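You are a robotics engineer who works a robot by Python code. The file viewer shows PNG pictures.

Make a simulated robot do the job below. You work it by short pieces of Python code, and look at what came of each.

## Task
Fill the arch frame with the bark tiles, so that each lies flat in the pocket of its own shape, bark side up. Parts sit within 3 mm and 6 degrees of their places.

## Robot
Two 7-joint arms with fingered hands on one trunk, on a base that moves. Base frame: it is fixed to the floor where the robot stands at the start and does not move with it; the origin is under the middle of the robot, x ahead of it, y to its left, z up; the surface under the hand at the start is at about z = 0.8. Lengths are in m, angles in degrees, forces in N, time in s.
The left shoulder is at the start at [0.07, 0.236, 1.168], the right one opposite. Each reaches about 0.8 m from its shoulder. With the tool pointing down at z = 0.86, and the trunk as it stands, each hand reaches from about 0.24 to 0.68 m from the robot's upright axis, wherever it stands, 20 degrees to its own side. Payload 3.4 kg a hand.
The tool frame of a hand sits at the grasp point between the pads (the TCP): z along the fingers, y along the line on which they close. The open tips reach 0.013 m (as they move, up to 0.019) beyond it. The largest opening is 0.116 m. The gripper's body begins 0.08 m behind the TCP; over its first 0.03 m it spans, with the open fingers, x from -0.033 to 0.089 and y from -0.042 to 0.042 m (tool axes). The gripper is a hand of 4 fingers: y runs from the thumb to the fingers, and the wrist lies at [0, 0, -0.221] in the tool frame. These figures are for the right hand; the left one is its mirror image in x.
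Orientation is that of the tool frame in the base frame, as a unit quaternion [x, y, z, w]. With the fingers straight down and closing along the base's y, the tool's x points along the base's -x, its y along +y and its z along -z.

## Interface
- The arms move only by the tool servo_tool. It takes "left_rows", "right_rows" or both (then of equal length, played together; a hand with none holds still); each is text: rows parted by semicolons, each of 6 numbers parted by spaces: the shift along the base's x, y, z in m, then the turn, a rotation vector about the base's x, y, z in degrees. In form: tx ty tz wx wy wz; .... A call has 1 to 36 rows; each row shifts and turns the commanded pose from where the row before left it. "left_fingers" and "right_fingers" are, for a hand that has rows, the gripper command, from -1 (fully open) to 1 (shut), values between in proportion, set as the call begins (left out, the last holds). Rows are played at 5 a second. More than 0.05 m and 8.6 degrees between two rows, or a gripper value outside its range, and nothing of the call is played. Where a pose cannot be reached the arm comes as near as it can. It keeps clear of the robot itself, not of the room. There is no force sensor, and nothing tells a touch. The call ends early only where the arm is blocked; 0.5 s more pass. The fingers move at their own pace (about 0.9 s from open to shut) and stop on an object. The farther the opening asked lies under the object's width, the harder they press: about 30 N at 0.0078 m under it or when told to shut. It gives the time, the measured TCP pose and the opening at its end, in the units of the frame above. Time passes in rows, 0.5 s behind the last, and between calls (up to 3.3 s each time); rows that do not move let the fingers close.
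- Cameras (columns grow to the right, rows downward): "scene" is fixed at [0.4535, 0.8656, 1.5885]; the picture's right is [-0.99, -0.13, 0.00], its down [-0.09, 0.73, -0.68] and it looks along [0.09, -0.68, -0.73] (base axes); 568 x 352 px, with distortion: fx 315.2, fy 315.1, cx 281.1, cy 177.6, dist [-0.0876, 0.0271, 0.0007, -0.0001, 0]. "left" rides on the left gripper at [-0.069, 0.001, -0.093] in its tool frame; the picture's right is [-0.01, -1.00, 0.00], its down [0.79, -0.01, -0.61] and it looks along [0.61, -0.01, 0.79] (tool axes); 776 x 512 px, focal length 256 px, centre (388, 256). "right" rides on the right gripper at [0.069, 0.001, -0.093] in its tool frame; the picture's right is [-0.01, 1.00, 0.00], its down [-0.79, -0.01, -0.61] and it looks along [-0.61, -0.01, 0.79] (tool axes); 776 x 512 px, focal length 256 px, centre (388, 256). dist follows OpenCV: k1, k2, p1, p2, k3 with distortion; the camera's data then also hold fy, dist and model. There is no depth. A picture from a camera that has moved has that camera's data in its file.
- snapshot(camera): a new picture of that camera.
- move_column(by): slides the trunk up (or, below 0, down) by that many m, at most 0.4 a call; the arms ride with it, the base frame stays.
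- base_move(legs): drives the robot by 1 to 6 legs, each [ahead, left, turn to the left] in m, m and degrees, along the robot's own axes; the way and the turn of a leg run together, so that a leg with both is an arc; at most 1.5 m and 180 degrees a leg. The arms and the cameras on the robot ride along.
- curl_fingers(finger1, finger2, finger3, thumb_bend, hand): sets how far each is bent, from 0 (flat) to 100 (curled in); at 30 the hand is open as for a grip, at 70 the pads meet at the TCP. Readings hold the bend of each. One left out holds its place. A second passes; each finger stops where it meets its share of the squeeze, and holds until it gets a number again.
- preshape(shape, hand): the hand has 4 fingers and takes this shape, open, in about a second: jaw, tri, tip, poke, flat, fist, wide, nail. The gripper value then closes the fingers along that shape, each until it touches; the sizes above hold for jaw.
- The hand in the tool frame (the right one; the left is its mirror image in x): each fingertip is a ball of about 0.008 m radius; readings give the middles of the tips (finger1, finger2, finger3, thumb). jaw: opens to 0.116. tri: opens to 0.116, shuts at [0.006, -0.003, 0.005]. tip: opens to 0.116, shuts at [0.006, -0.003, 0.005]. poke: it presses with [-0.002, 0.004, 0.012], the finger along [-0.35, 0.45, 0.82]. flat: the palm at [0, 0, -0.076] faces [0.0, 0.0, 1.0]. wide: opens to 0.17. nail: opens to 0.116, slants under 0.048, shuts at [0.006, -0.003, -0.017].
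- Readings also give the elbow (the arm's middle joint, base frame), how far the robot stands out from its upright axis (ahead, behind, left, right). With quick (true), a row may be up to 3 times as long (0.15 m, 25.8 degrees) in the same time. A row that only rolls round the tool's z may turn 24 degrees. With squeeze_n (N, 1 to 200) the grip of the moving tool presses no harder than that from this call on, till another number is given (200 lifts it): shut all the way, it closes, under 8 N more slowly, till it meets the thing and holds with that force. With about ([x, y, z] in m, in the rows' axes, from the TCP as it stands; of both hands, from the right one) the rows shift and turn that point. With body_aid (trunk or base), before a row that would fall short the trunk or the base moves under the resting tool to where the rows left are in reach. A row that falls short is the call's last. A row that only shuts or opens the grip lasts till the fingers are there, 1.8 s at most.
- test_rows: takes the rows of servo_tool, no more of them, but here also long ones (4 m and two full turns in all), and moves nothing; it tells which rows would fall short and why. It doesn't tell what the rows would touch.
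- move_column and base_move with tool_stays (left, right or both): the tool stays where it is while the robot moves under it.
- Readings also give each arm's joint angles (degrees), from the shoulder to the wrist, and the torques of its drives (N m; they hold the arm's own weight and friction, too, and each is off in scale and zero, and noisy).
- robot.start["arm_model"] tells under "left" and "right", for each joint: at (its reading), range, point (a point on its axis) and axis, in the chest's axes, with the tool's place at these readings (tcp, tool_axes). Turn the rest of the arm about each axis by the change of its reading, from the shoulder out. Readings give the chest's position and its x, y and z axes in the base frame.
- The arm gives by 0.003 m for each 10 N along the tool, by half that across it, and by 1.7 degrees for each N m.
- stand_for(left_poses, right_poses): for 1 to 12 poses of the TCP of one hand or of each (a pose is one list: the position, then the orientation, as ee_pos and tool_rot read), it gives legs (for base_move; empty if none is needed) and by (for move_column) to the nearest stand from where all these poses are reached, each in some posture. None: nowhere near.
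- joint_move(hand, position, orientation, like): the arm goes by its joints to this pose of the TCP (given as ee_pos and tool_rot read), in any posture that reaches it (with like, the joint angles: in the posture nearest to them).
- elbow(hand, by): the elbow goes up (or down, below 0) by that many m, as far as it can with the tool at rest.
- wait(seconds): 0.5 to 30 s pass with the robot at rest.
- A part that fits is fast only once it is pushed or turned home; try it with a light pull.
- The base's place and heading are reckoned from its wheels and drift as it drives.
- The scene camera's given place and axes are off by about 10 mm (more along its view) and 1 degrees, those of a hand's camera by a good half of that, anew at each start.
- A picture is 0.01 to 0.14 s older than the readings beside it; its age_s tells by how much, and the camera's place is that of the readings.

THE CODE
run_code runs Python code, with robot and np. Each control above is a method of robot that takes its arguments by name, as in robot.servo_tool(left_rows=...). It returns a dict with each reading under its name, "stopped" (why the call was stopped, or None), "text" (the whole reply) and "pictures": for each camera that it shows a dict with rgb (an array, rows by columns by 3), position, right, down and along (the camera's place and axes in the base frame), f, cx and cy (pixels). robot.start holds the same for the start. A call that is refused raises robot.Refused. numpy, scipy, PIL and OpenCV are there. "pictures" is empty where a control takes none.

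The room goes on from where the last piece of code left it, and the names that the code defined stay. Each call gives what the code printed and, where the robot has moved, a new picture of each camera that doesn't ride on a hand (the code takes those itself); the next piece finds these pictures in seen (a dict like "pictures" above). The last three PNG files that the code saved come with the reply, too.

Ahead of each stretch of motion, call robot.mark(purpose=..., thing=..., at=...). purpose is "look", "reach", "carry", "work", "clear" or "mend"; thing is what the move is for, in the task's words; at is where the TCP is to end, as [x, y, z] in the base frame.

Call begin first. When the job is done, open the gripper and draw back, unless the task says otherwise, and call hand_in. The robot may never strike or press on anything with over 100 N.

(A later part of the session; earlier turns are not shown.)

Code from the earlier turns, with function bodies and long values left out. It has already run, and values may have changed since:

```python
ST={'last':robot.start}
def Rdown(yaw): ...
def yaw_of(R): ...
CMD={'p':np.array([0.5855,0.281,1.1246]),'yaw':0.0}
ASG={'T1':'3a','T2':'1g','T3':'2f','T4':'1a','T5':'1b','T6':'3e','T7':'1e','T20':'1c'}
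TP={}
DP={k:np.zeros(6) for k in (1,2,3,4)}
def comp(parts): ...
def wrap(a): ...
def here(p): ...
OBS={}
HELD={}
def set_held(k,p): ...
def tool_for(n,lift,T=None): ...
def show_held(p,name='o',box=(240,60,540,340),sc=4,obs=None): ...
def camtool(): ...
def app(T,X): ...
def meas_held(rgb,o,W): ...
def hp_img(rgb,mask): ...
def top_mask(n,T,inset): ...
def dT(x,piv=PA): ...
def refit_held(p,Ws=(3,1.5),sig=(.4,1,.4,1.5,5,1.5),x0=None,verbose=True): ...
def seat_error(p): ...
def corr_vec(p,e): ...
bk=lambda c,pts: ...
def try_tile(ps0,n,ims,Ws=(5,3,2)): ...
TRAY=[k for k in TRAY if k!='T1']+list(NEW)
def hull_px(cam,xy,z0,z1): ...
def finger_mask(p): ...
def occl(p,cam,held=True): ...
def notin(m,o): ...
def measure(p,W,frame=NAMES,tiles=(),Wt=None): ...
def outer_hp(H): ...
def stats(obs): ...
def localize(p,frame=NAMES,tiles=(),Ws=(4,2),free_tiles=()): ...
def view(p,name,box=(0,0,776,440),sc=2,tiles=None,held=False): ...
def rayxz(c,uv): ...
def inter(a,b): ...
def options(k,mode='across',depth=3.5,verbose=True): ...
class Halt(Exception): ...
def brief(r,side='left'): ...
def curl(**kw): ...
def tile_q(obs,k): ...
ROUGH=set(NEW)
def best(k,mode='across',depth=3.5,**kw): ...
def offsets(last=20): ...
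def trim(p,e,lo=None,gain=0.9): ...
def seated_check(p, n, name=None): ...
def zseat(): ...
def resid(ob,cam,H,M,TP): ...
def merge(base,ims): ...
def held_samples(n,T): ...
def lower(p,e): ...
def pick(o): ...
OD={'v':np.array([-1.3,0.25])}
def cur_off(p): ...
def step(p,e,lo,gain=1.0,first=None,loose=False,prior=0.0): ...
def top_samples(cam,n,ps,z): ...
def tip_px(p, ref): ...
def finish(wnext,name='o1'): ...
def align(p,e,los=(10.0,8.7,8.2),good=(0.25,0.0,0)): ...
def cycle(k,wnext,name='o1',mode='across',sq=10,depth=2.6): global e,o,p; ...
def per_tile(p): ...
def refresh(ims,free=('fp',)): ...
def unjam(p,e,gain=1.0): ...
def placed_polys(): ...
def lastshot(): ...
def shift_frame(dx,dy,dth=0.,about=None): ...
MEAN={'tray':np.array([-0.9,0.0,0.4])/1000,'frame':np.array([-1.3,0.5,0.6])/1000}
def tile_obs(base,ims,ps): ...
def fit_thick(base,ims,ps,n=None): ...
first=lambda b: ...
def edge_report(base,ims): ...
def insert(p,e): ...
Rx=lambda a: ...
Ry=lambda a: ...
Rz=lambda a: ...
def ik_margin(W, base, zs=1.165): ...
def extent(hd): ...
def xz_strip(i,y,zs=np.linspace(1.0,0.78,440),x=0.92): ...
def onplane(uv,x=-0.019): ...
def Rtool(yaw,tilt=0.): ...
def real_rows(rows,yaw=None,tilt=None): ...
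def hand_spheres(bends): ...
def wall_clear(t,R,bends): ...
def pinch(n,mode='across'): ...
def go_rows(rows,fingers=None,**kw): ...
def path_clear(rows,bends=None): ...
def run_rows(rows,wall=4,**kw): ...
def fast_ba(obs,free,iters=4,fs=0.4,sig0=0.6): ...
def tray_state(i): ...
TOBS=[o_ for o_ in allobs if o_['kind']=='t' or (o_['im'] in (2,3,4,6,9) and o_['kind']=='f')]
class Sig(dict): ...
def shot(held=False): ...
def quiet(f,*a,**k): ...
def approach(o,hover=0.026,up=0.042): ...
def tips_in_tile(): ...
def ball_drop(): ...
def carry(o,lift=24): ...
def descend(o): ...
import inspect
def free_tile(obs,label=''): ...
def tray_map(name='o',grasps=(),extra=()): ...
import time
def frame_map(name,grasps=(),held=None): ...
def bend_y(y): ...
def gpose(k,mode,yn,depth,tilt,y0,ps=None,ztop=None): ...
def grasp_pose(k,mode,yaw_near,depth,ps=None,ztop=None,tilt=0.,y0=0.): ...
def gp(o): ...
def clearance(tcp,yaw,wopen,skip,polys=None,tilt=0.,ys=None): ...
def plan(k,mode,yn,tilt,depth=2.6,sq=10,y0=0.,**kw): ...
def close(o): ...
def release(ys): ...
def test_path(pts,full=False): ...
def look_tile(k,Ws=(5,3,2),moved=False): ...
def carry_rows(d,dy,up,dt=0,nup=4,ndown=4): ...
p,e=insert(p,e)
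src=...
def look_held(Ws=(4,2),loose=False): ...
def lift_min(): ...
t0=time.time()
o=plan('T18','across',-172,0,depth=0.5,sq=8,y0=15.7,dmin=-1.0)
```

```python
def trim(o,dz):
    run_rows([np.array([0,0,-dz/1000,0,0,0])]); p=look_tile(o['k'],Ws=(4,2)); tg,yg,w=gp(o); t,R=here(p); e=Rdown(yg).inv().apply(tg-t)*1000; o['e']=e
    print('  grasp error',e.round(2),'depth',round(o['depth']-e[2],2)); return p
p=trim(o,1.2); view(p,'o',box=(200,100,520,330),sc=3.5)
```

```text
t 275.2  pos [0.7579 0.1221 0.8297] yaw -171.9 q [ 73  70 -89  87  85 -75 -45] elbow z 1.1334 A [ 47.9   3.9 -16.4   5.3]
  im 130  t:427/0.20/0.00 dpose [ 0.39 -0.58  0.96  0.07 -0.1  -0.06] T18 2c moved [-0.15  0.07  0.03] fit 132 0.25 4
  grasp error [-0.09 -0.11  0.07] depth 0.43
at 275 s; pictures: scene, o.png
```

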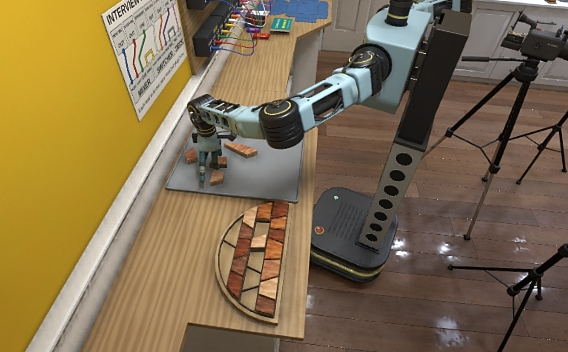

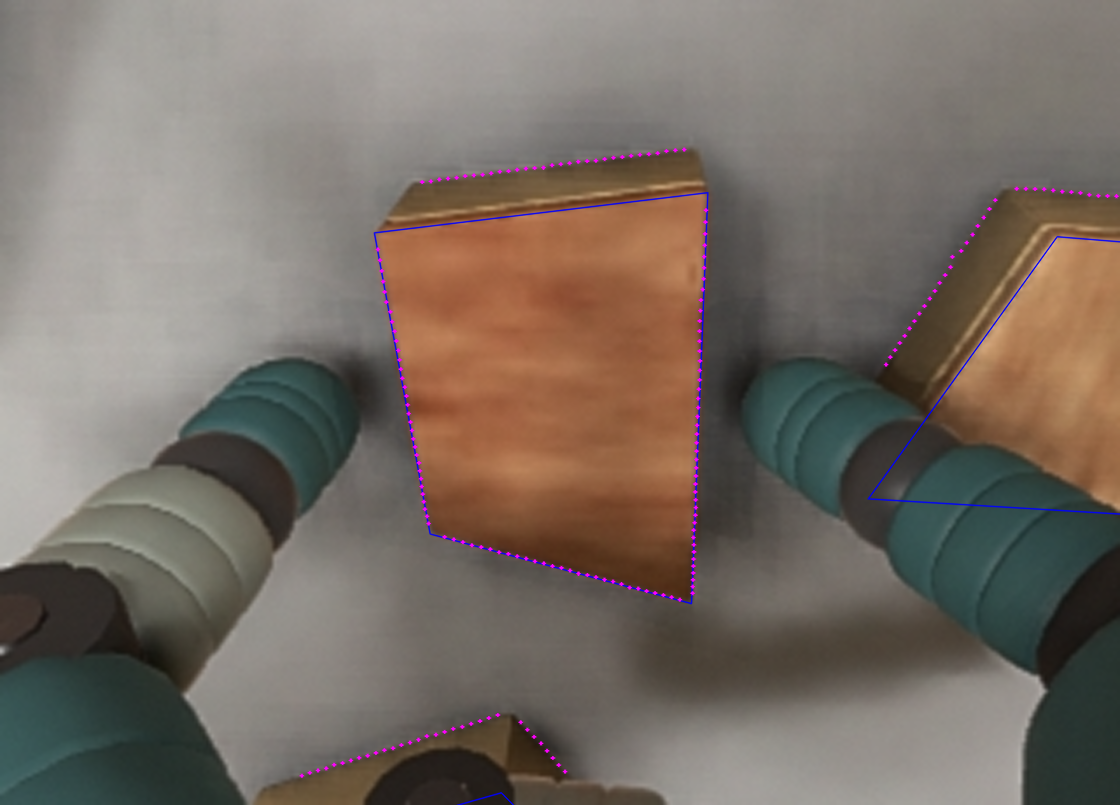

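```python
def bend_y(y): return min(70.,70-(abs(y)-8)*40/58.)
p=close(o); print(ST['last']['left_fingertips'],ST['last']['left_bend']); show_held(p)
```

```text
t 276.4  pos [0.7579 0.1221 0.8297] yaw -171.9 q [ 73  70 -89  87  85 -75 -45] elbow z 1.1334 A [41.8  4.  -7.9  4.7]
  im 131  t:406/0.19/0.00 dpose [ 0.44 -0.61  0.83  0.1  -0.09 -0.04] T18 2c moved [ 0.34 -1.8   0.29] fit 106 0.24 4
  squeeze 3.73 tips over top [ 0.1 46.  19.1 -0.3]
[[-0.0184, 0.0418, 0.004], [0.0187, -0.0217, -0.0414], [0.0192, -0.0949, -0.014], [-0.0191, -0.0079, 0.0047]] [46.0, 100.0, 0.0, 70.0]
at 276 s; pictures: scene, o.png
```

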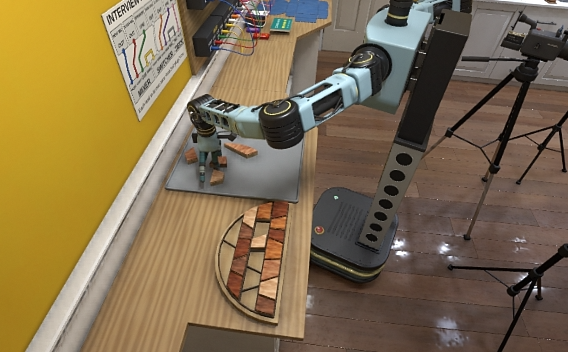

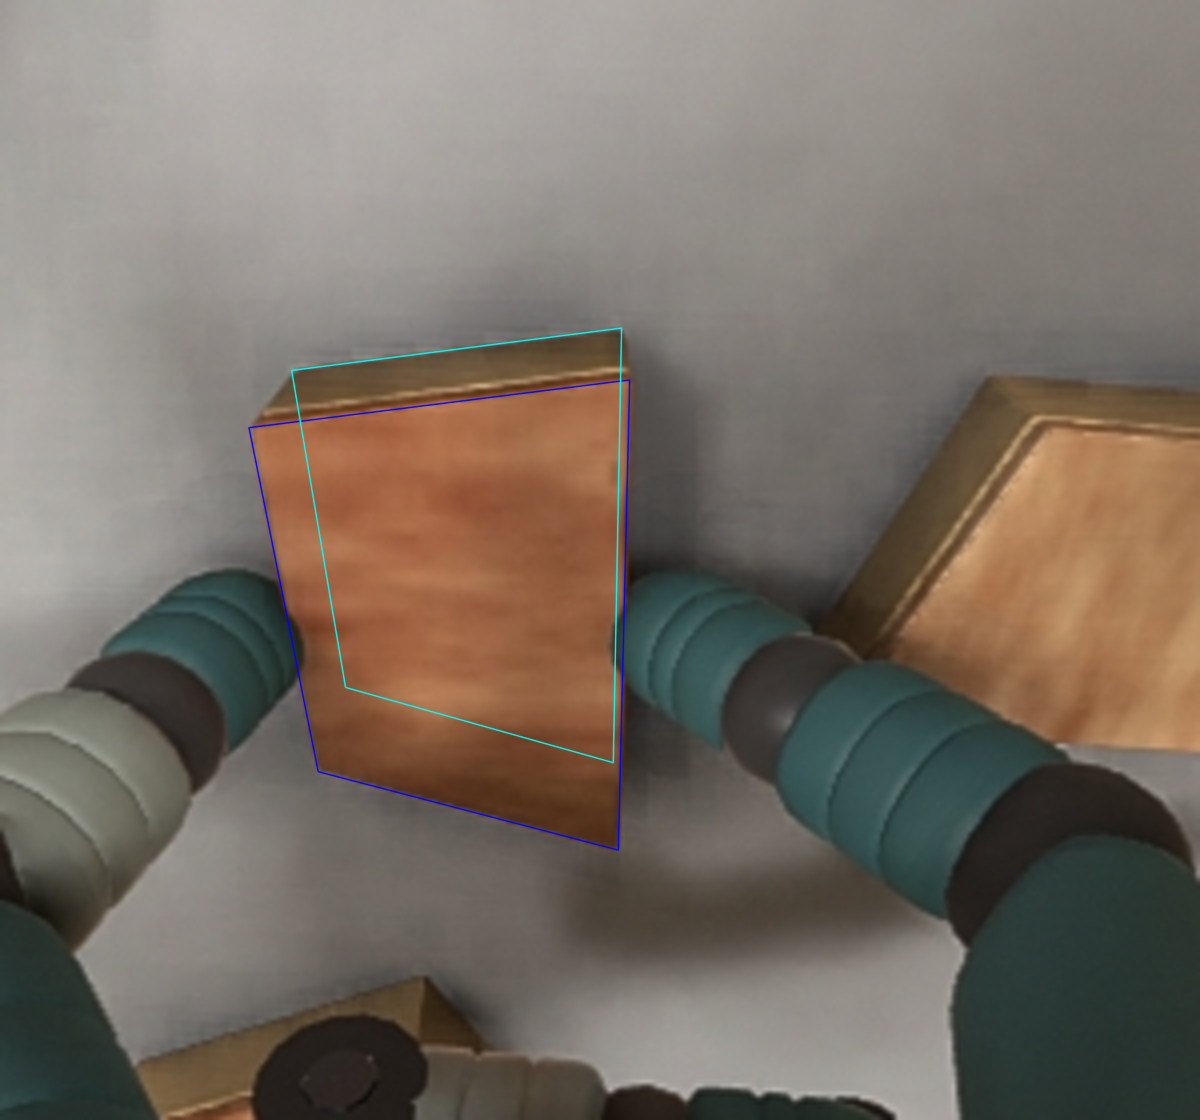

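```python
def carry(o,lift=24,up=0.06,**kw):
    n=HELD['n']; tt,Rt=tool_for(n,lift); yp=o['yp']+wrap(yaw_of(Rt)-o['yp'])
    robot.mark(purpose='carry',thing='bark tile to its pocket',at=list(map(float,tool_for(n,8)[0])))
    run_rows(carry_rows(tt-MEAN['frame']-CMD['p'],yp-CMD['yaw'],up),**kw)
    p,e=look_held(Ws=(6,4,2)); OBS[p['id']]=p['obs']
    if HELD['q']['ncc']<0.55 or HELD['q']['n']<50: show_held(p); raise Halt('in-hand fit poor')
    return p,e
robot.mark(purpose='carry',thing='bark tile to its pocket',at=list(map(float,tool_for(HELD['n'],8)[0])))
run_rows(comp([(0,2,[0,0,0.015,0,0,0])]),squeeze_n=2)
p=shot(True); refit_held(p,Ws=(5,3,1.5)); print(tips_in_tile()[:,2].round(1)); show_held(p)
```

```text
t 277.7  pos [0.7583 0.1207 0.8446] yaw -171.9 q [ 74  71 -88  88  85 -77 -45] elbow z 1.1358 A [43.9  3.8 -7.9  4.7]
  in hand [-0.07  0.4  -0.29  0.49  0.35  0.07] edges [(0, 108, np.float64(0.34)), (1, 28, np.float64(0.12)), (2, 28, np.float64(0.24))] ncc 0.97
[ 0.4 45.3 17.8 -0.6]
at 278 s; pictures: scene, o.png
```

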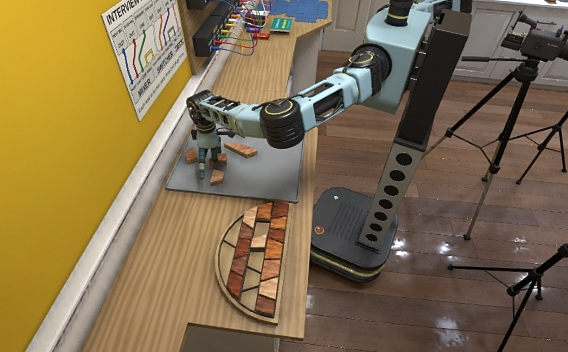

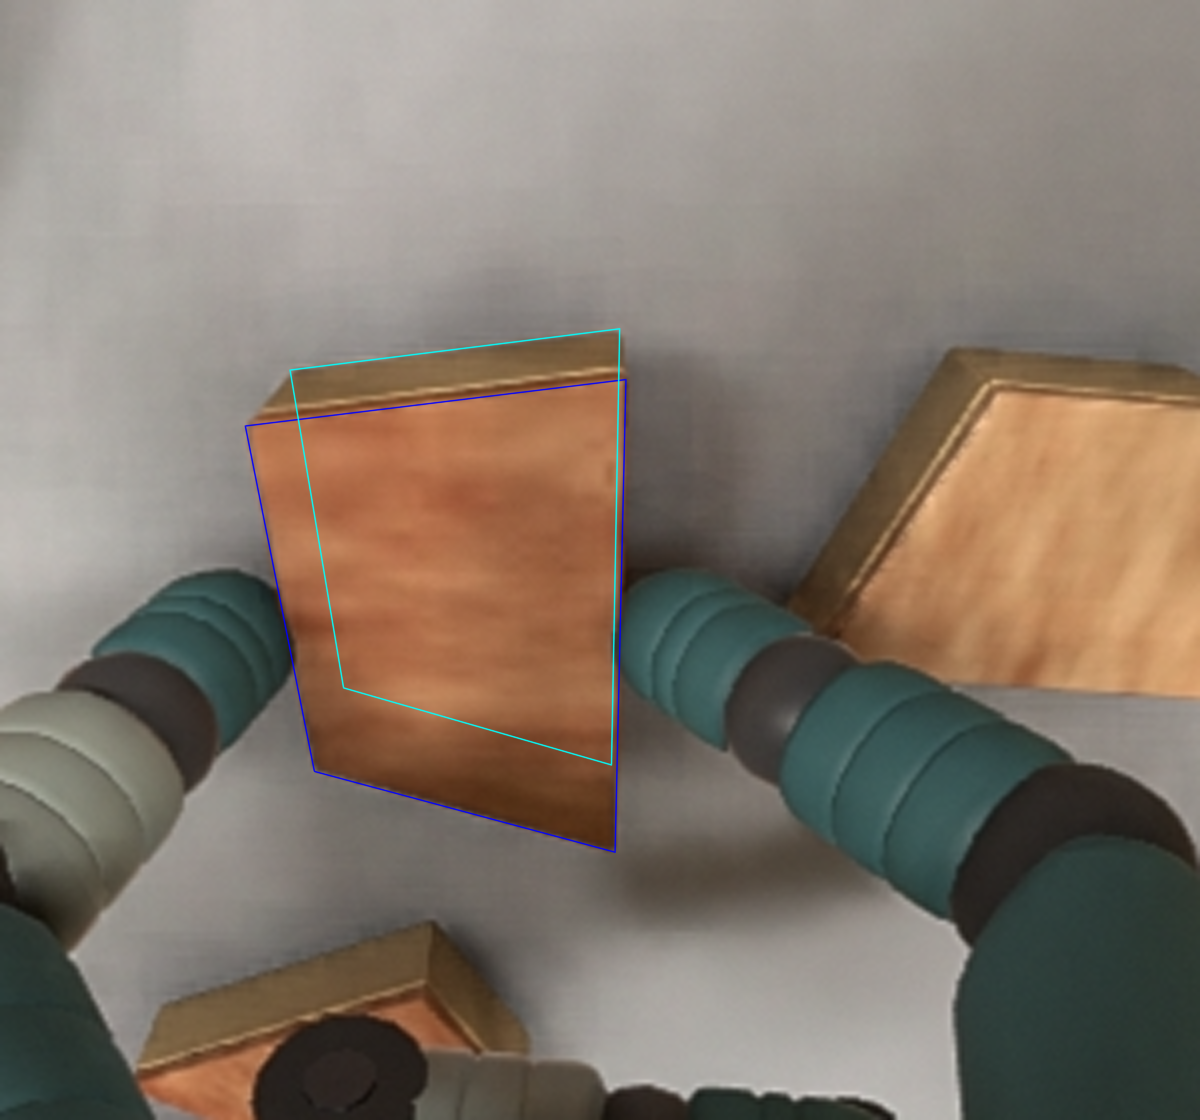

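```python
p,e=carry(o,up=0.043); print(tips_in_tile()[:,2].round(1),lift_min()); show_held(p)
```

```text
t 282.5  pos [0.5287 0.4826 0.8709] yaw -89.9 q [  77  125 -100   86  100  -70  -22] elbow z 1.1952 A [43.9  3.8 -7.9  4.7]
  im 133  f:223/0.11/0.00 o:83/0.11/0.00 s:410/0.27/0.01 dpose [-0.13 -0.27  0.72  0.02  0.03 -0.05]
  in hand [-0.05  0.34 -0.34  0.05  0.61  0.17] edges [(0, 105, np.float64(0.36)), (1, 18, np.float64(0.25)), (2, 26, np.float64(0.17))] ncc 0.82
  seat {'dxy': [-0.79, -0.33], 'dth': -0.02, 'lift': 23.86, 'lo': 23.58, 'hi': 24.14, 'gap': -0.08, 'tilt': [-0.49, -0.3]}
[ 0.  45.3 18.3 -0.6] 8.901785618991063
at 282 s; pictures: scene, o.png
```

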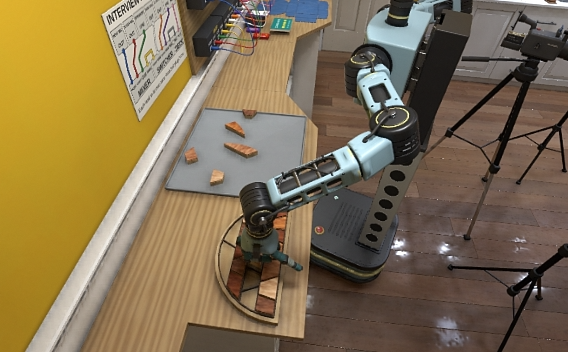

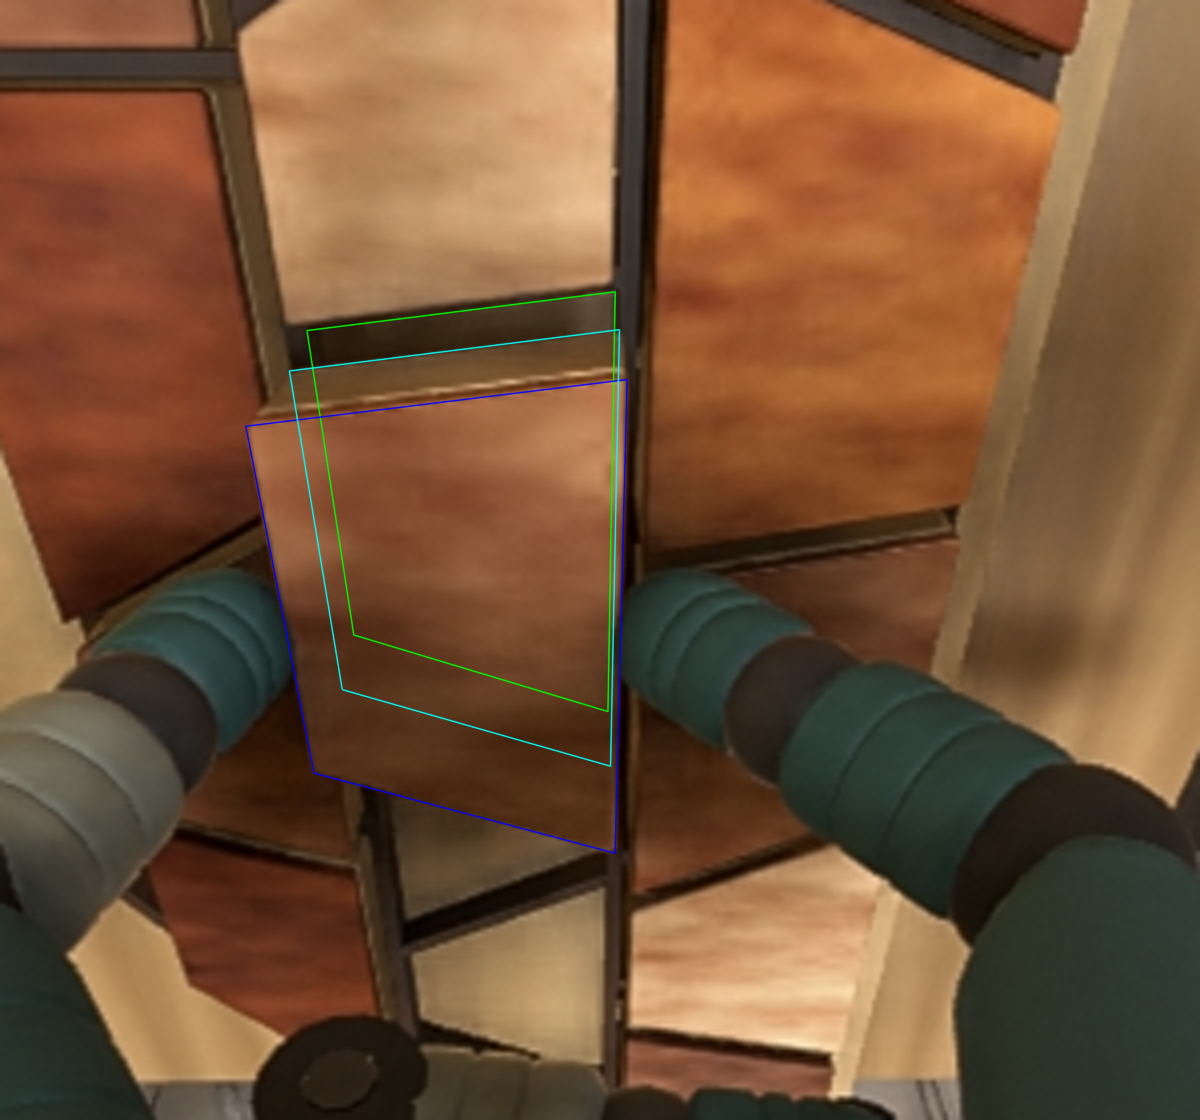

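```python
HELD['air']=np.array([-0.06,0.37,-0.32,0.27,0.48,0.12])
def hover_in(p,e,good=0.3,maxn=3):
    lm=lift_min()
    for i in range(maxn):
        first=e['lift']>18; target=lm+0.4 if first else max(lm-0.5,e['lift']-0.9)
        p,e=step(p,e,target-(e['lift']-e['lo']),prior=0.6 if first else 0.0,gain=1.0 if first else 0.8)
        if e['gap']>=good and e['lift']<lm+2.2: break
    return p,e
p,e=hover_in(p,e,maxn=1); show_held(p)
```

```text
t 283.6  pos [0.5291 0.4835 0.858 ] yaw -89.9 q [  78  124 -103   85  100  -68  -22] elbow z 1.1885 A [43.9  3.8 -7.3  4. ]
  im 134  f:224/0.11/0.00 o:89/0.14/0.00 s:423/0.27/0.05 dpose [ 0.31 -0.16  0.73  0.01  0.06 -0.07]
  in hand [ 0.03  0.66 -0.41  0.27  0.55  0.24] edges [(0, 105, np.float64(0.44)), (1, 22, np.float64(0.31)), (2, 23, np.float64(0.21))] ncc 0.82
  seat {'dxy': [-0.19, 0.29], 'dth': -0.1, 'lift': 10.38, 'lo': 10.2, 'hi': 10.57, 'gap': 0.45, 'tilt': [-0.28, -0.22]}
  asked [0.23 0.66] -14.56 got [  0.35   0.59 -13.5 ] off [-1.99  0.39  2.78] tq [-3.05, 3.24, 4.81, -0.93]
at 284 s; pictures: scene, o.png
```

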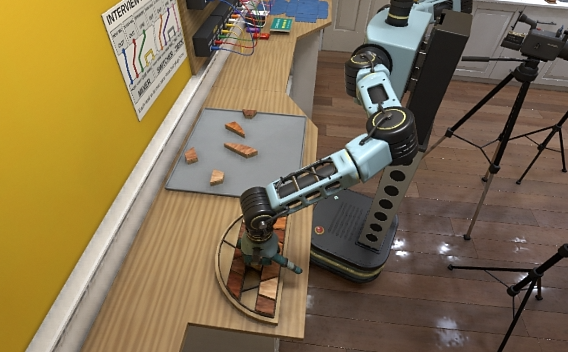

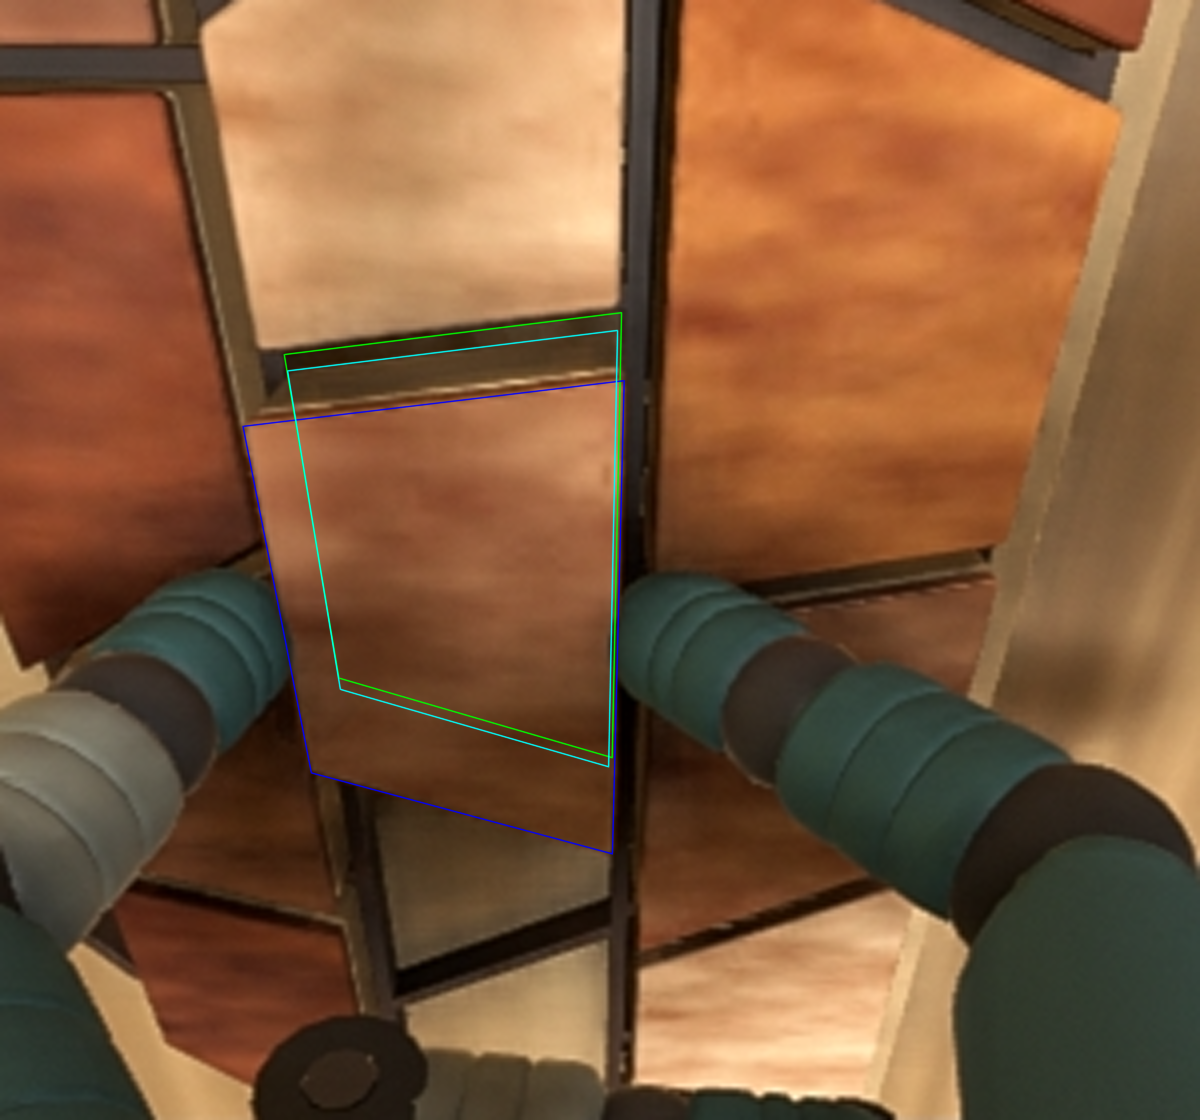

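```python
p=finish((47.5,-18.5),'o1')
```

```text
t 284.8  pos [0.529  0.4834 0.8575] yaw -89.9 q [  78  124 -103   85  100  -68  -22] elbow z 1.1885 A [47.6  3.7 -9.   4.3]
  im 135  f:222/0.12/0.00 o:88/0.11/0.00 s:496/0.24/0.03 dpose [ 0.28 -0.25  0.65  0.02  0.06 -0.05]
  seated 2c off [-0.5  -0.24  0.2 ] n 65 mad 0.14 out 0.0
  free fit 2c dz -0.02 tilt [0.5 0. ] mad 0.1
at 285 s; pictures: scene, o1.png
```

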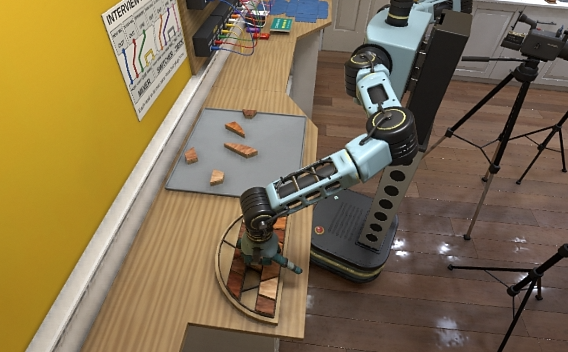

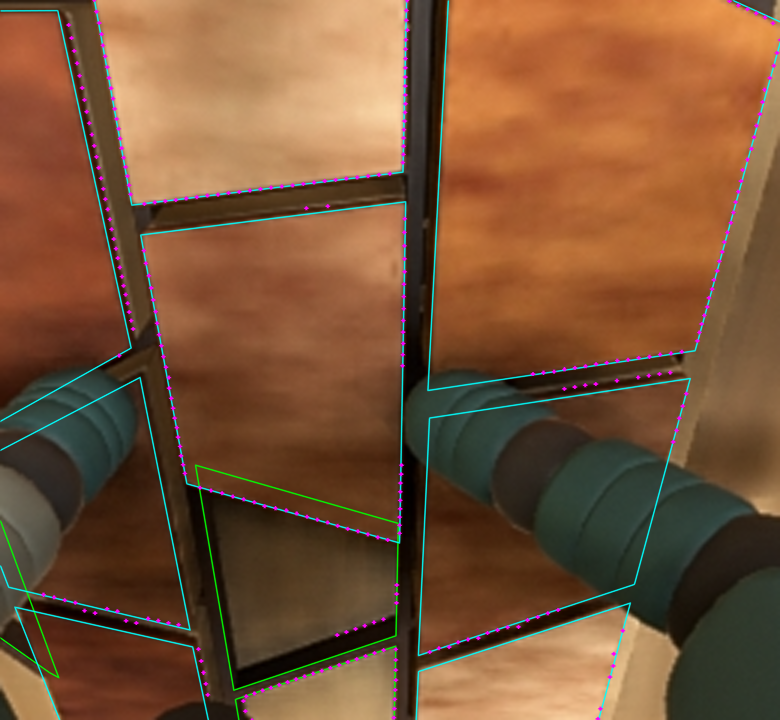

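```python
print(ST['last']['left_bend'])
MEAN['tray']=np.array([-0.0016,0.0003,0.0018])
o=plan('T19','across',-86,0,depth=0.6,sq=8,y0=14.5,dmin=-0.7)
p=approach(o); view(p,'o',box=(200,100,520,330),sc=3.5); print(ST['last']['left_bend'])
```

```text
[43.0, 100.0, 0.0, 68.0]
plan T19 2b across pick [0.711 0.194 0.829] -86 place [0.533 0.535 0.848] -90 w 37.4 side gaps 6.4 -3.2 tray clear (88.4, 'T16') frame clear (-12.4, '1c') wall 118.9 every row is in reach
 t 288.4  pos [0.712  0.1949 0.8546] yaw -86.4 q [ 70  87 -86  97  87 -75  34] elbow z 1.1597 A [ 47.6   3.7 -20.4   4.3]
  im 136  t:131/0.17/0.00 dpose [-0.26  0.29  0.67  0.    0.01 -0.02] T19 2b moved [ 0.02 -0.06  0.01] fit 100 0.17 4
[42.0, 100.0, 0.0, 61.0]
at 288 s; pictures: scene, o.png
```

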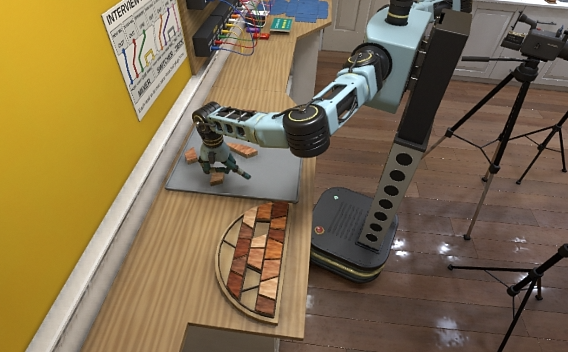

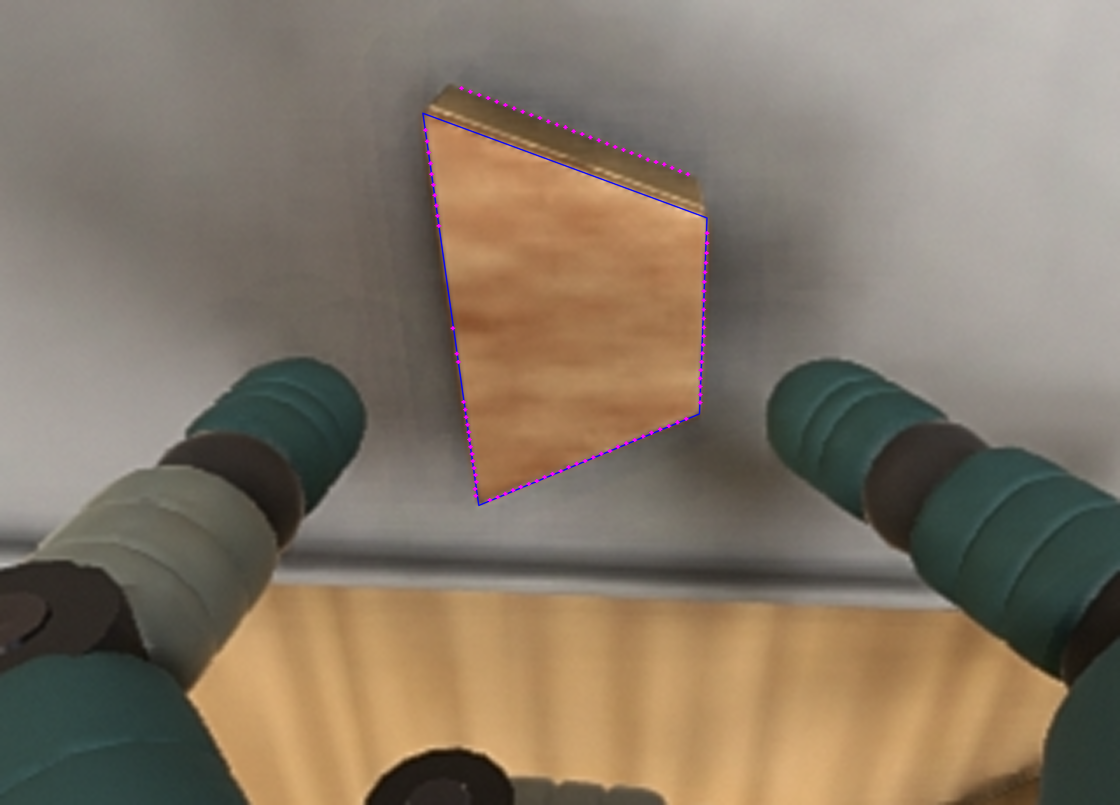

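```python
o['y0']=13.6; o['depth']=0.9; o['dmin']=-9
p=descend(o); print('depth',o['depth']-o['e'][2])
if o['depth']-o['e'][2]<-0.3: p=trim(o,1.0)
view(p,'o',box=(200,100,520,330),sc=3.5)
```

```text
t 290.3  pos [0.7105 0.1953 0.8287] yaw -86.4 q [ 67  85 -87  96  86 -71  35] elbow z 1.1539 A [ 47.6   3.7 -20.4   4.3]
  im 137  t:117/0.19/0.00 dpose [ 1.11 -0.68  1.12 -0.01  0.    0.03] T19 2b moved [-0.05  0.06 -0.13] fit 116 0.2 4
  grasp error (tool axes) [0.53 0.82 0.18] -0.02 off [-2.01  0.22  1.49]
depth 0.7167797199366547
at 290 s; pictures: scene, o.png
```

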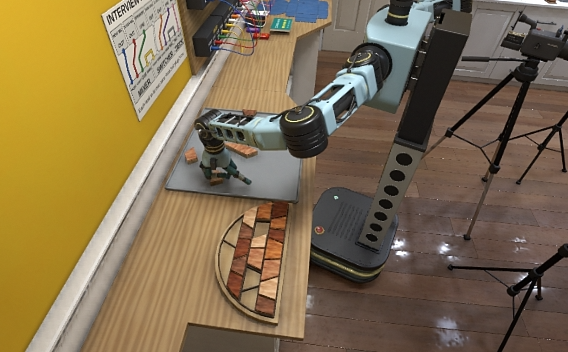

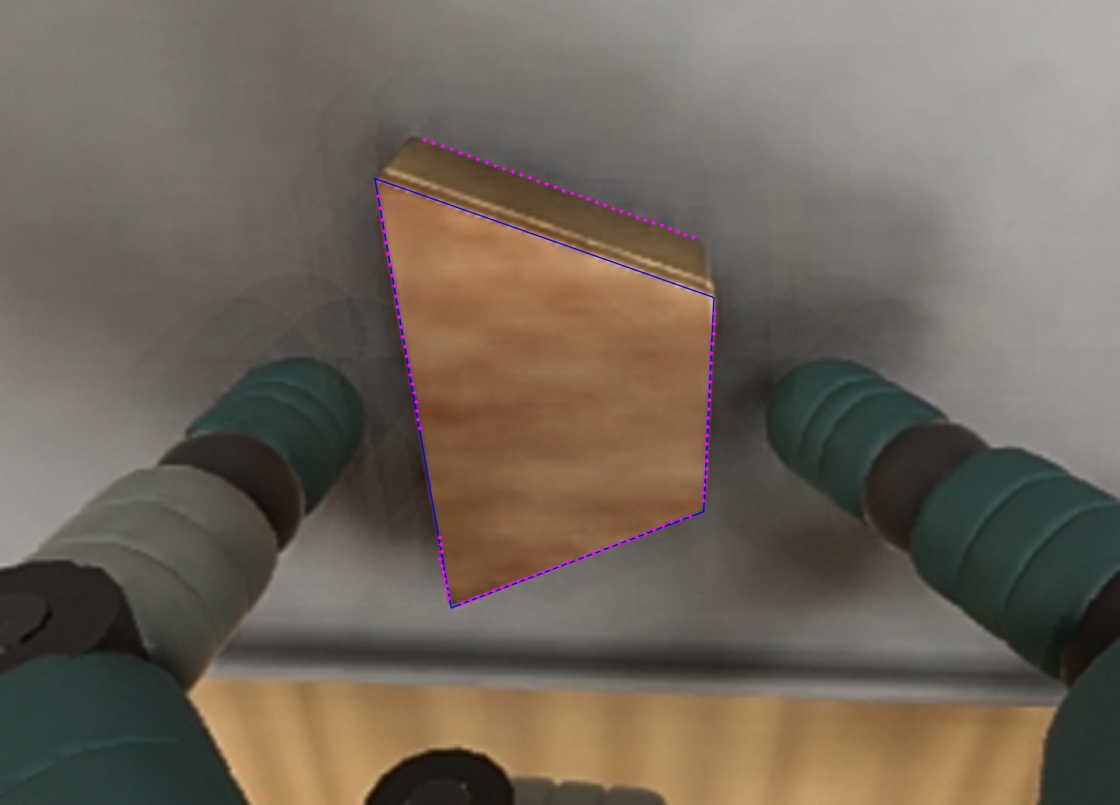

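```python
def to_pocket(o,maxn=1):
    if tips_in_tile()[[0,3],2].max()>1.5: show_held(lastshot()); raise Halt('pinch too high')
    p,e=carry(o,squeeze_n=2); HELD['air']=HELD['x'].copy(); print('  tips',tips_in_tile()[:,2].round(1),'lift_min',round(lift_min(),1))
    if np.abs(e['tilt']).max()>3: show_held(p); raise Halt('tilted')
    return hover_in(p,e,maxn=maxn)
MEAN['frame']=np.array([-0.0017,0.0004,0.0018]); OD['v']=np.array([-1.6,0.0])
p=close(o); p,e=to_pocket(o); show_held(p)
```

```text
t 291.6  pos [0.7102 0.1953 0.829 ] yaw -86.5 q [ 67  85 -87  96  86 -71  35] elbow z 1.1539 A [40.   5.2 -9.9  6.2]
  im 138  t:108/0.18/0.00 dpose [ 0.43 -0.63  1.03 -0.01 -0.01 -0.01] T19 2b moved [-0.84 -0.18 -0.02] fit 91 0.16 4
  squeeze 3.53 tips over top [-0.9 46.1 19.  -1.7]
 t 295.9  pos [0.5315 0.539  0.8726] yaw -89.8 q [  76  118 -101   68  105  -71  -33] elbow z 1.1856 A [ 41.3   4.8 -11.5   5.5]
  im 139  f:84/0.10/0.00 o:102/0.09/0.03 s:366/0.23/0.01 dpose [ 0.84 -1.22  0.35 -0.01 -0.07  0.01]
  in hand [-0.18  0.14 -0.16 -0.31  0.06  0.1 ] edges [(0, 101, np.float64(0.26)), (1, 30, np.float64(0.2)), (2, 30, np.float64(0.1))] ncc 0.88
  seat {'dxy': [0.32, 0.92], 'dth': 0.17, 'lift': 24.59, 'lo': 24.32, 'hi': 24.84, 'gap': -0.07, 'tilt': [-0.71, -0.07]}
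  tips [-0.9 46.  19.3 -1.1] lift_min 9.4
 t 296.8  pos [0.5315 0.5364 0.8585] yaw -90.2 q [  77  117 -104   67  106  -69  -34] elbow z 1.1822 A [ 41.3   4.8 -11.5   5.5]
  im 140  f:90/0.10/0.00 o:107/0.10/0.00 s:400/0.23/0.01 dpose [ 0.86 -0.31  0.77  0.   -0.03  0.03]
  in hand [-0.15  0.29 -0.25 -0.23  0.01  0.12] edges [(0, 102, np.float64(0.3)), (1, 30, np.float64(0.2)), (2, 13, np.float64(0.09))] ncc 0.87
  seat {'dxy': [0.1, 0.18], 'dth': -0.29, 'lift': 11.03, 'lo': 10.81, 'hi': 11.21, 'gap': 0.44, 'tilt': [-0.6, 0.01]}
  asked [-0.43 -0.01] -14.82 got [ -0.16  -0.6  -13.63] off [-1.62  0.83  3.44] tq [-1.49, 2.4, 4.39, -1.66]
at 297 s; pictures: scene, o.png
```

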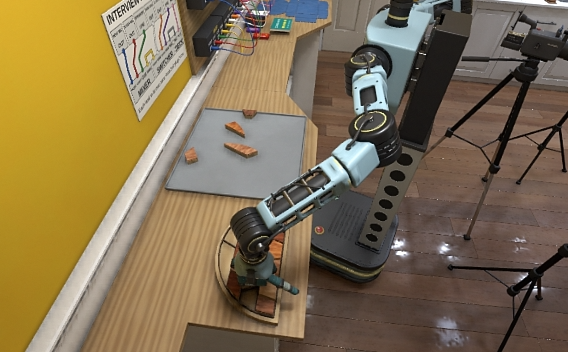

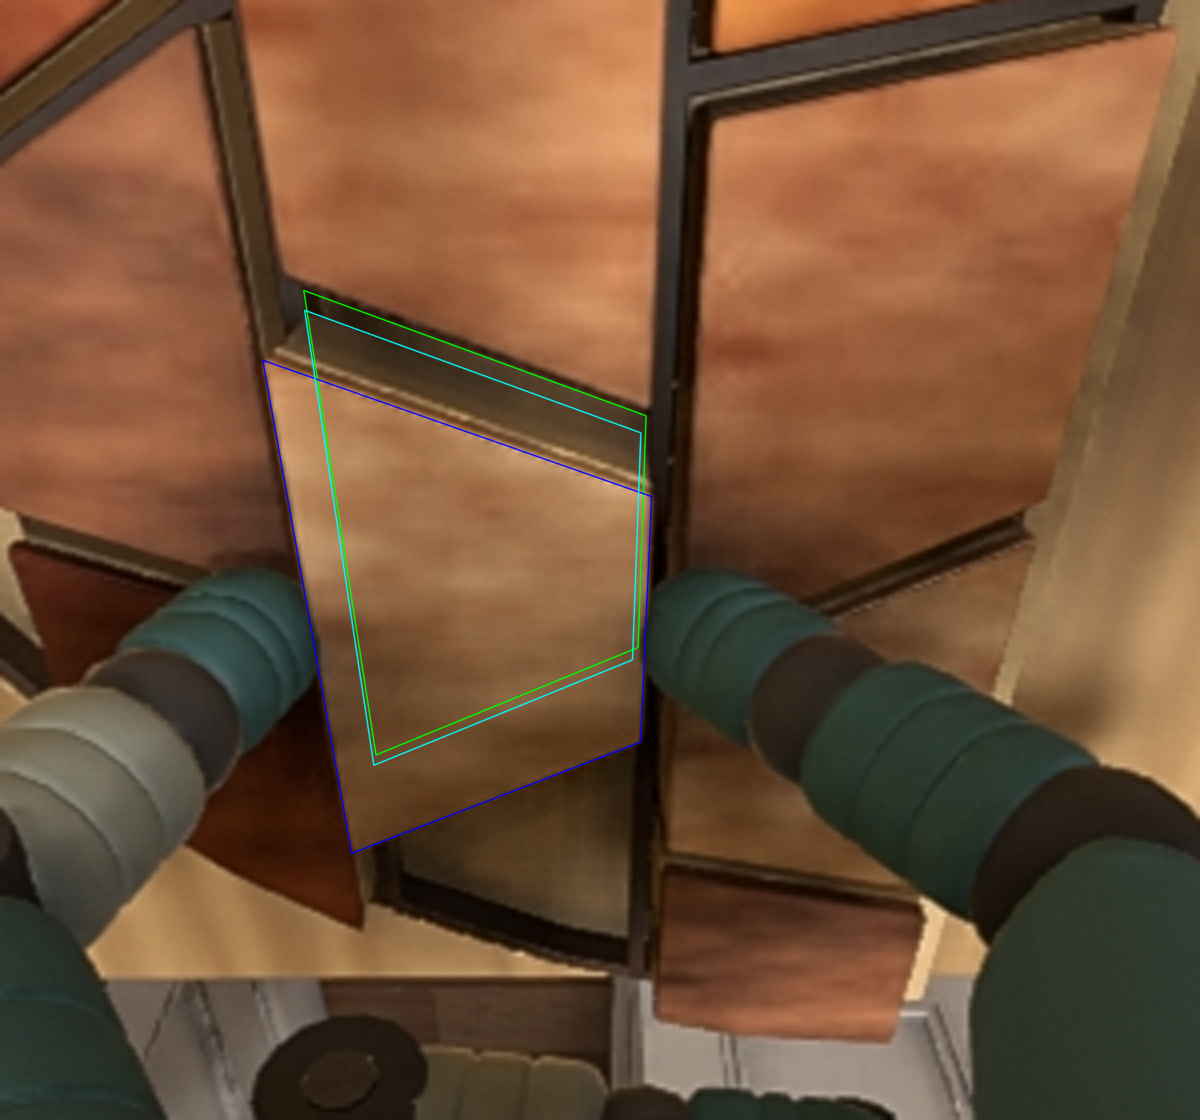

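```python
p=finish((45.5,-19.5),'o1'); print(ST['last']['left_bend'])
o=plan('T8','across',2,0,depth=0.9,sq=8,y0=12.5,dmin=-9)
```

```text
t 298.1  pos [0.5322 0.5356 0.8575] yaw -90.2 q [  77  117 -105   67  106  -69  -34] elbow z 1.1798 A [ 44.3   5.5 -12.4   3.3]
  im 141  f:93/0.11/0.00 o:103/0.09/0.00 s:501/0.25/0.01 dpose [-0.3   0.31 -0.19  0.04  0.04 -0.03]
  seated 2b off [-0.43 -0.01  0.5 ] n 83 mad 0.19 out 0.0
  free fit 2b dz 0.37 tilt [-0.2 -0.4] mad 0.08
[45.0, 100.0, 0.0, 66.0]
plan T8 2a across pick [ 0.674 -0.205  0.829] 2 place [0.535 0.585 0.847] -90 w 37.4 side gaps 5.1 -1.8 tray clear (45.7, 'T13') frame clear (-12.2, '3a') wall 126.4 every row is in reach
at 298 s; pictures: scene, o1.png
```

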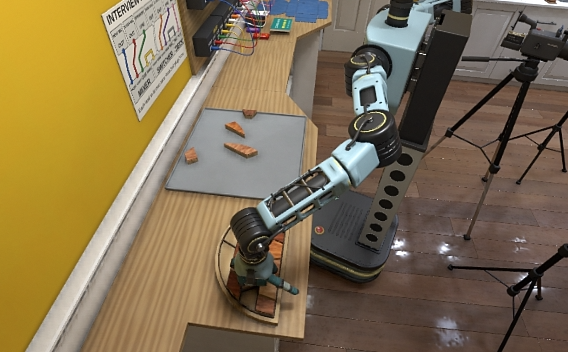

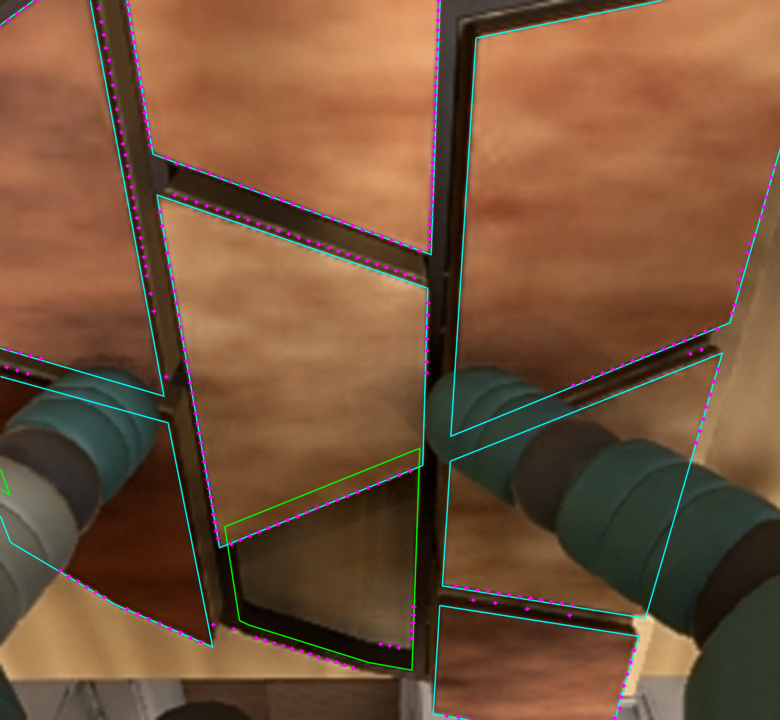

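```python
p=approach(o); view(p,'o',box=(200,100,520,330),sc=3.5); print(ST['last']['left_bend'])
```

```text
t 304.5  pos [ 0.6743 -0.2035  0.8552] yaw 1.7 q [ 72  27 -82  85  74 -88 169] elbow z 1.0943 A [ 46.1   5.  -20.4   5. ]
  im 142  t:187/0.19/0.01 dpose [-0.93  0.36 -0.16 -0.04 -0.03 -0.16] T8 2a moved [ 0.1  -0.09 -0.06] fit 45 0.17 4
[44.0, 100.0, 0.0, 62.0]
at 305 s; pictures: scene, o.png
```

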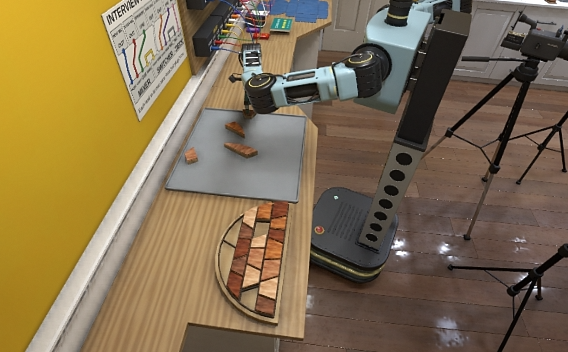

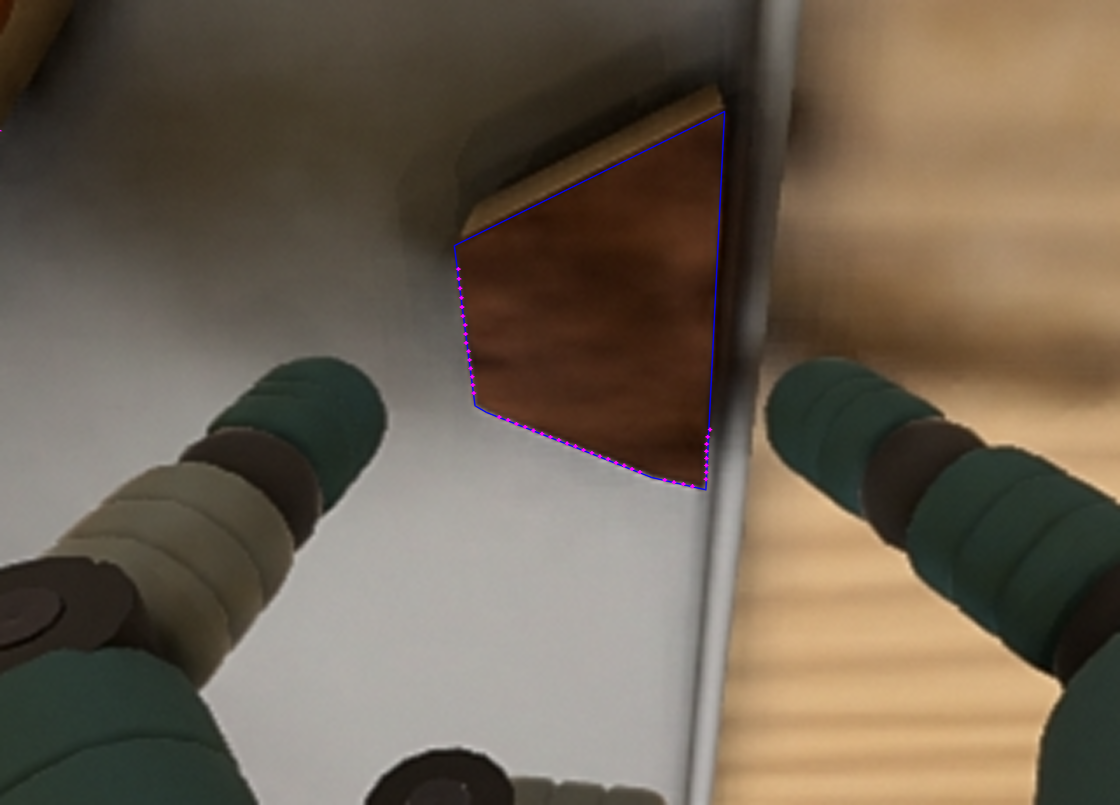

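```python
o['y0']=12.8
p=descend(o); print('depth',o['depth']-o['e'][2])
if o['depth']-o['e'][2]<-0.4: p=trim(o,1.0)
view(p,'o',box=(200,100,520,330),sc=3.5)
```

```text
t 306.0  pos [ 0.6739 -0.2051  0.8294] yaw 1.7 q [ 70  26 -84  82  73 -85 168] elbow z 1.0856 A [ 46.1   5.  -20.4   5. ]
  im 143  t:195/0.21/0.01 dpose [-0.36 -0.04 -0.05  0.    0.02 -0.13] T8 2a moved [-0.02  0.04  0.05] fit 49 0.19 4
  grasp error (tool axes) [-0.29  0.98 -0.16] -0.03 off [-2.27 -0.58  1.25]
depth 1.0647706492410305
at 306 s; pictures: scene, o.png
```

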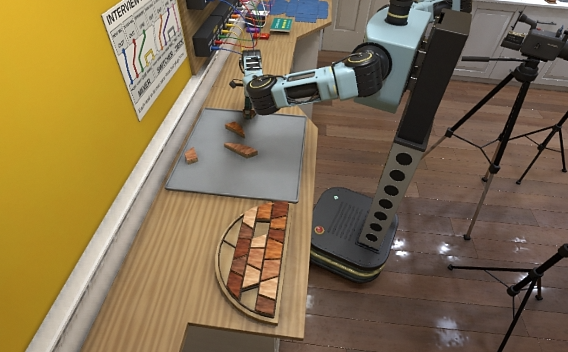

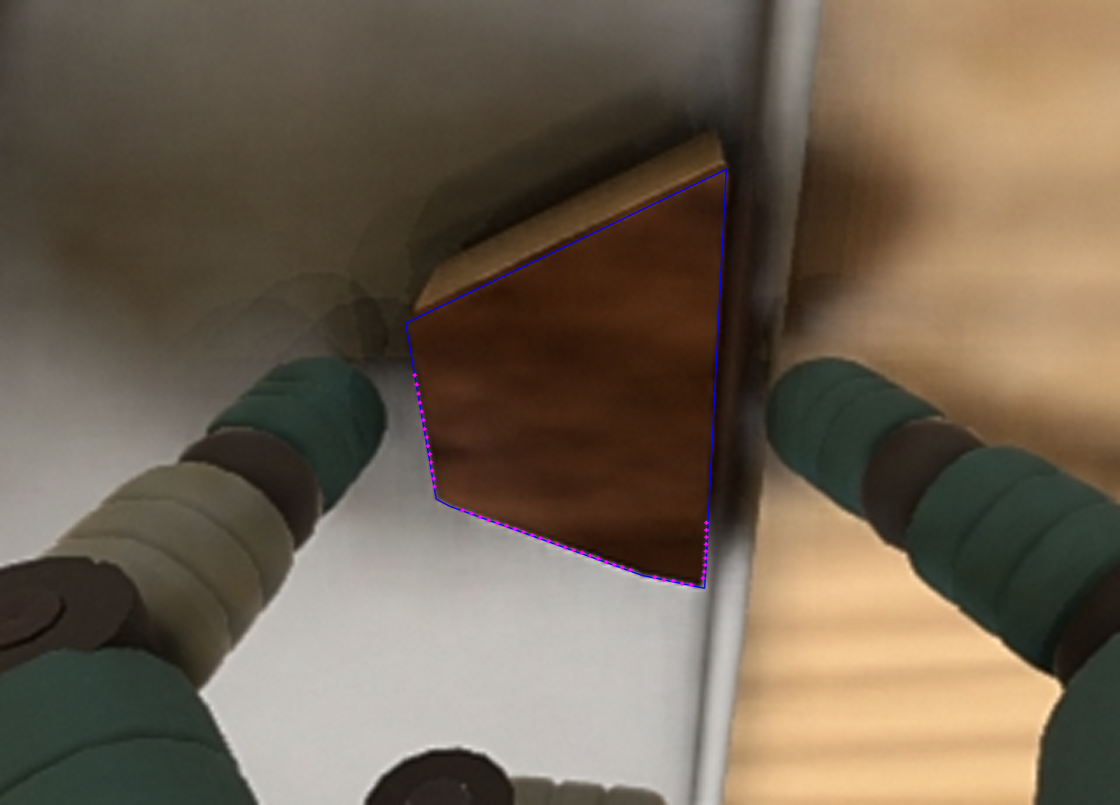

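```python
exec(inspect.getsource(look_tile).replace('q[0]<30','q[0]<20')) if False else None
def look_tile(k,Ws=(5,3,2),moved=False):
    p=shot(); old=TP[k].copy(); near=[t for t in TRAY if np.linalg.norm(TP[t][:2]-old[:2])<300]
    obs=quiet(localize,p,frame=[],tiles=near,Ws=Ws,free_tiles=[k]+[t for t in near if t in ROUGH]); d=TP[k]-old
    q=tile_q(obs,k)
    if q[0]<20 or q[2]<3: print(q); view(p,'o'); raise Halt('tile not found well')
    if moved or (k not in ROUGH and (np.linalg.norm(d[:2])>2 or abs(d[2])>1.5)):
        kk=k+'_%d'%len(TP); TP[kk]=old; ASG[kk]=ASG[k]
        for o_ in TOBS:
            if o_.get('k')==k: o_['k']=kk
    TOBS.extend(obs); quiet(fast_ba,TOBS,[],iters=2); p['obs']=obs; q=tile_q(obs,k)
    print('  im',p['id'],stats(obs),'dpose',DP[p['id']].round(2),k,ASG[k],'moved',(TP[k]-old).round(2),'fit',q[0],round(q[1],2),q[2])
    if q[1]>0.6: view(p,'o'); raise Halt('tile fits badly')
    return p
o['y0']=13.3; p=close(o); show_held(p)
```

```text
t 307.4  pos [ 0.6737 -0.2054  0.8295] yaw 1.6 q [ 70  26 -84  82  73 -85 168] elbow z 1.0856 A [ 39.5   5.  -10.2   5. ]
  im 144  t:173/0.12/0.01 dpose [-0.01 -0.54 -0.21  0.08  0.04 -0.02] T8 2a moved [ 0.51  0.06 -0.11] fit 37 0.13 4
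  squeeze 3.73 tips over top [-1.  45.3 17.8 -1.1]
at 307 s; pictures: scene, o.png
```

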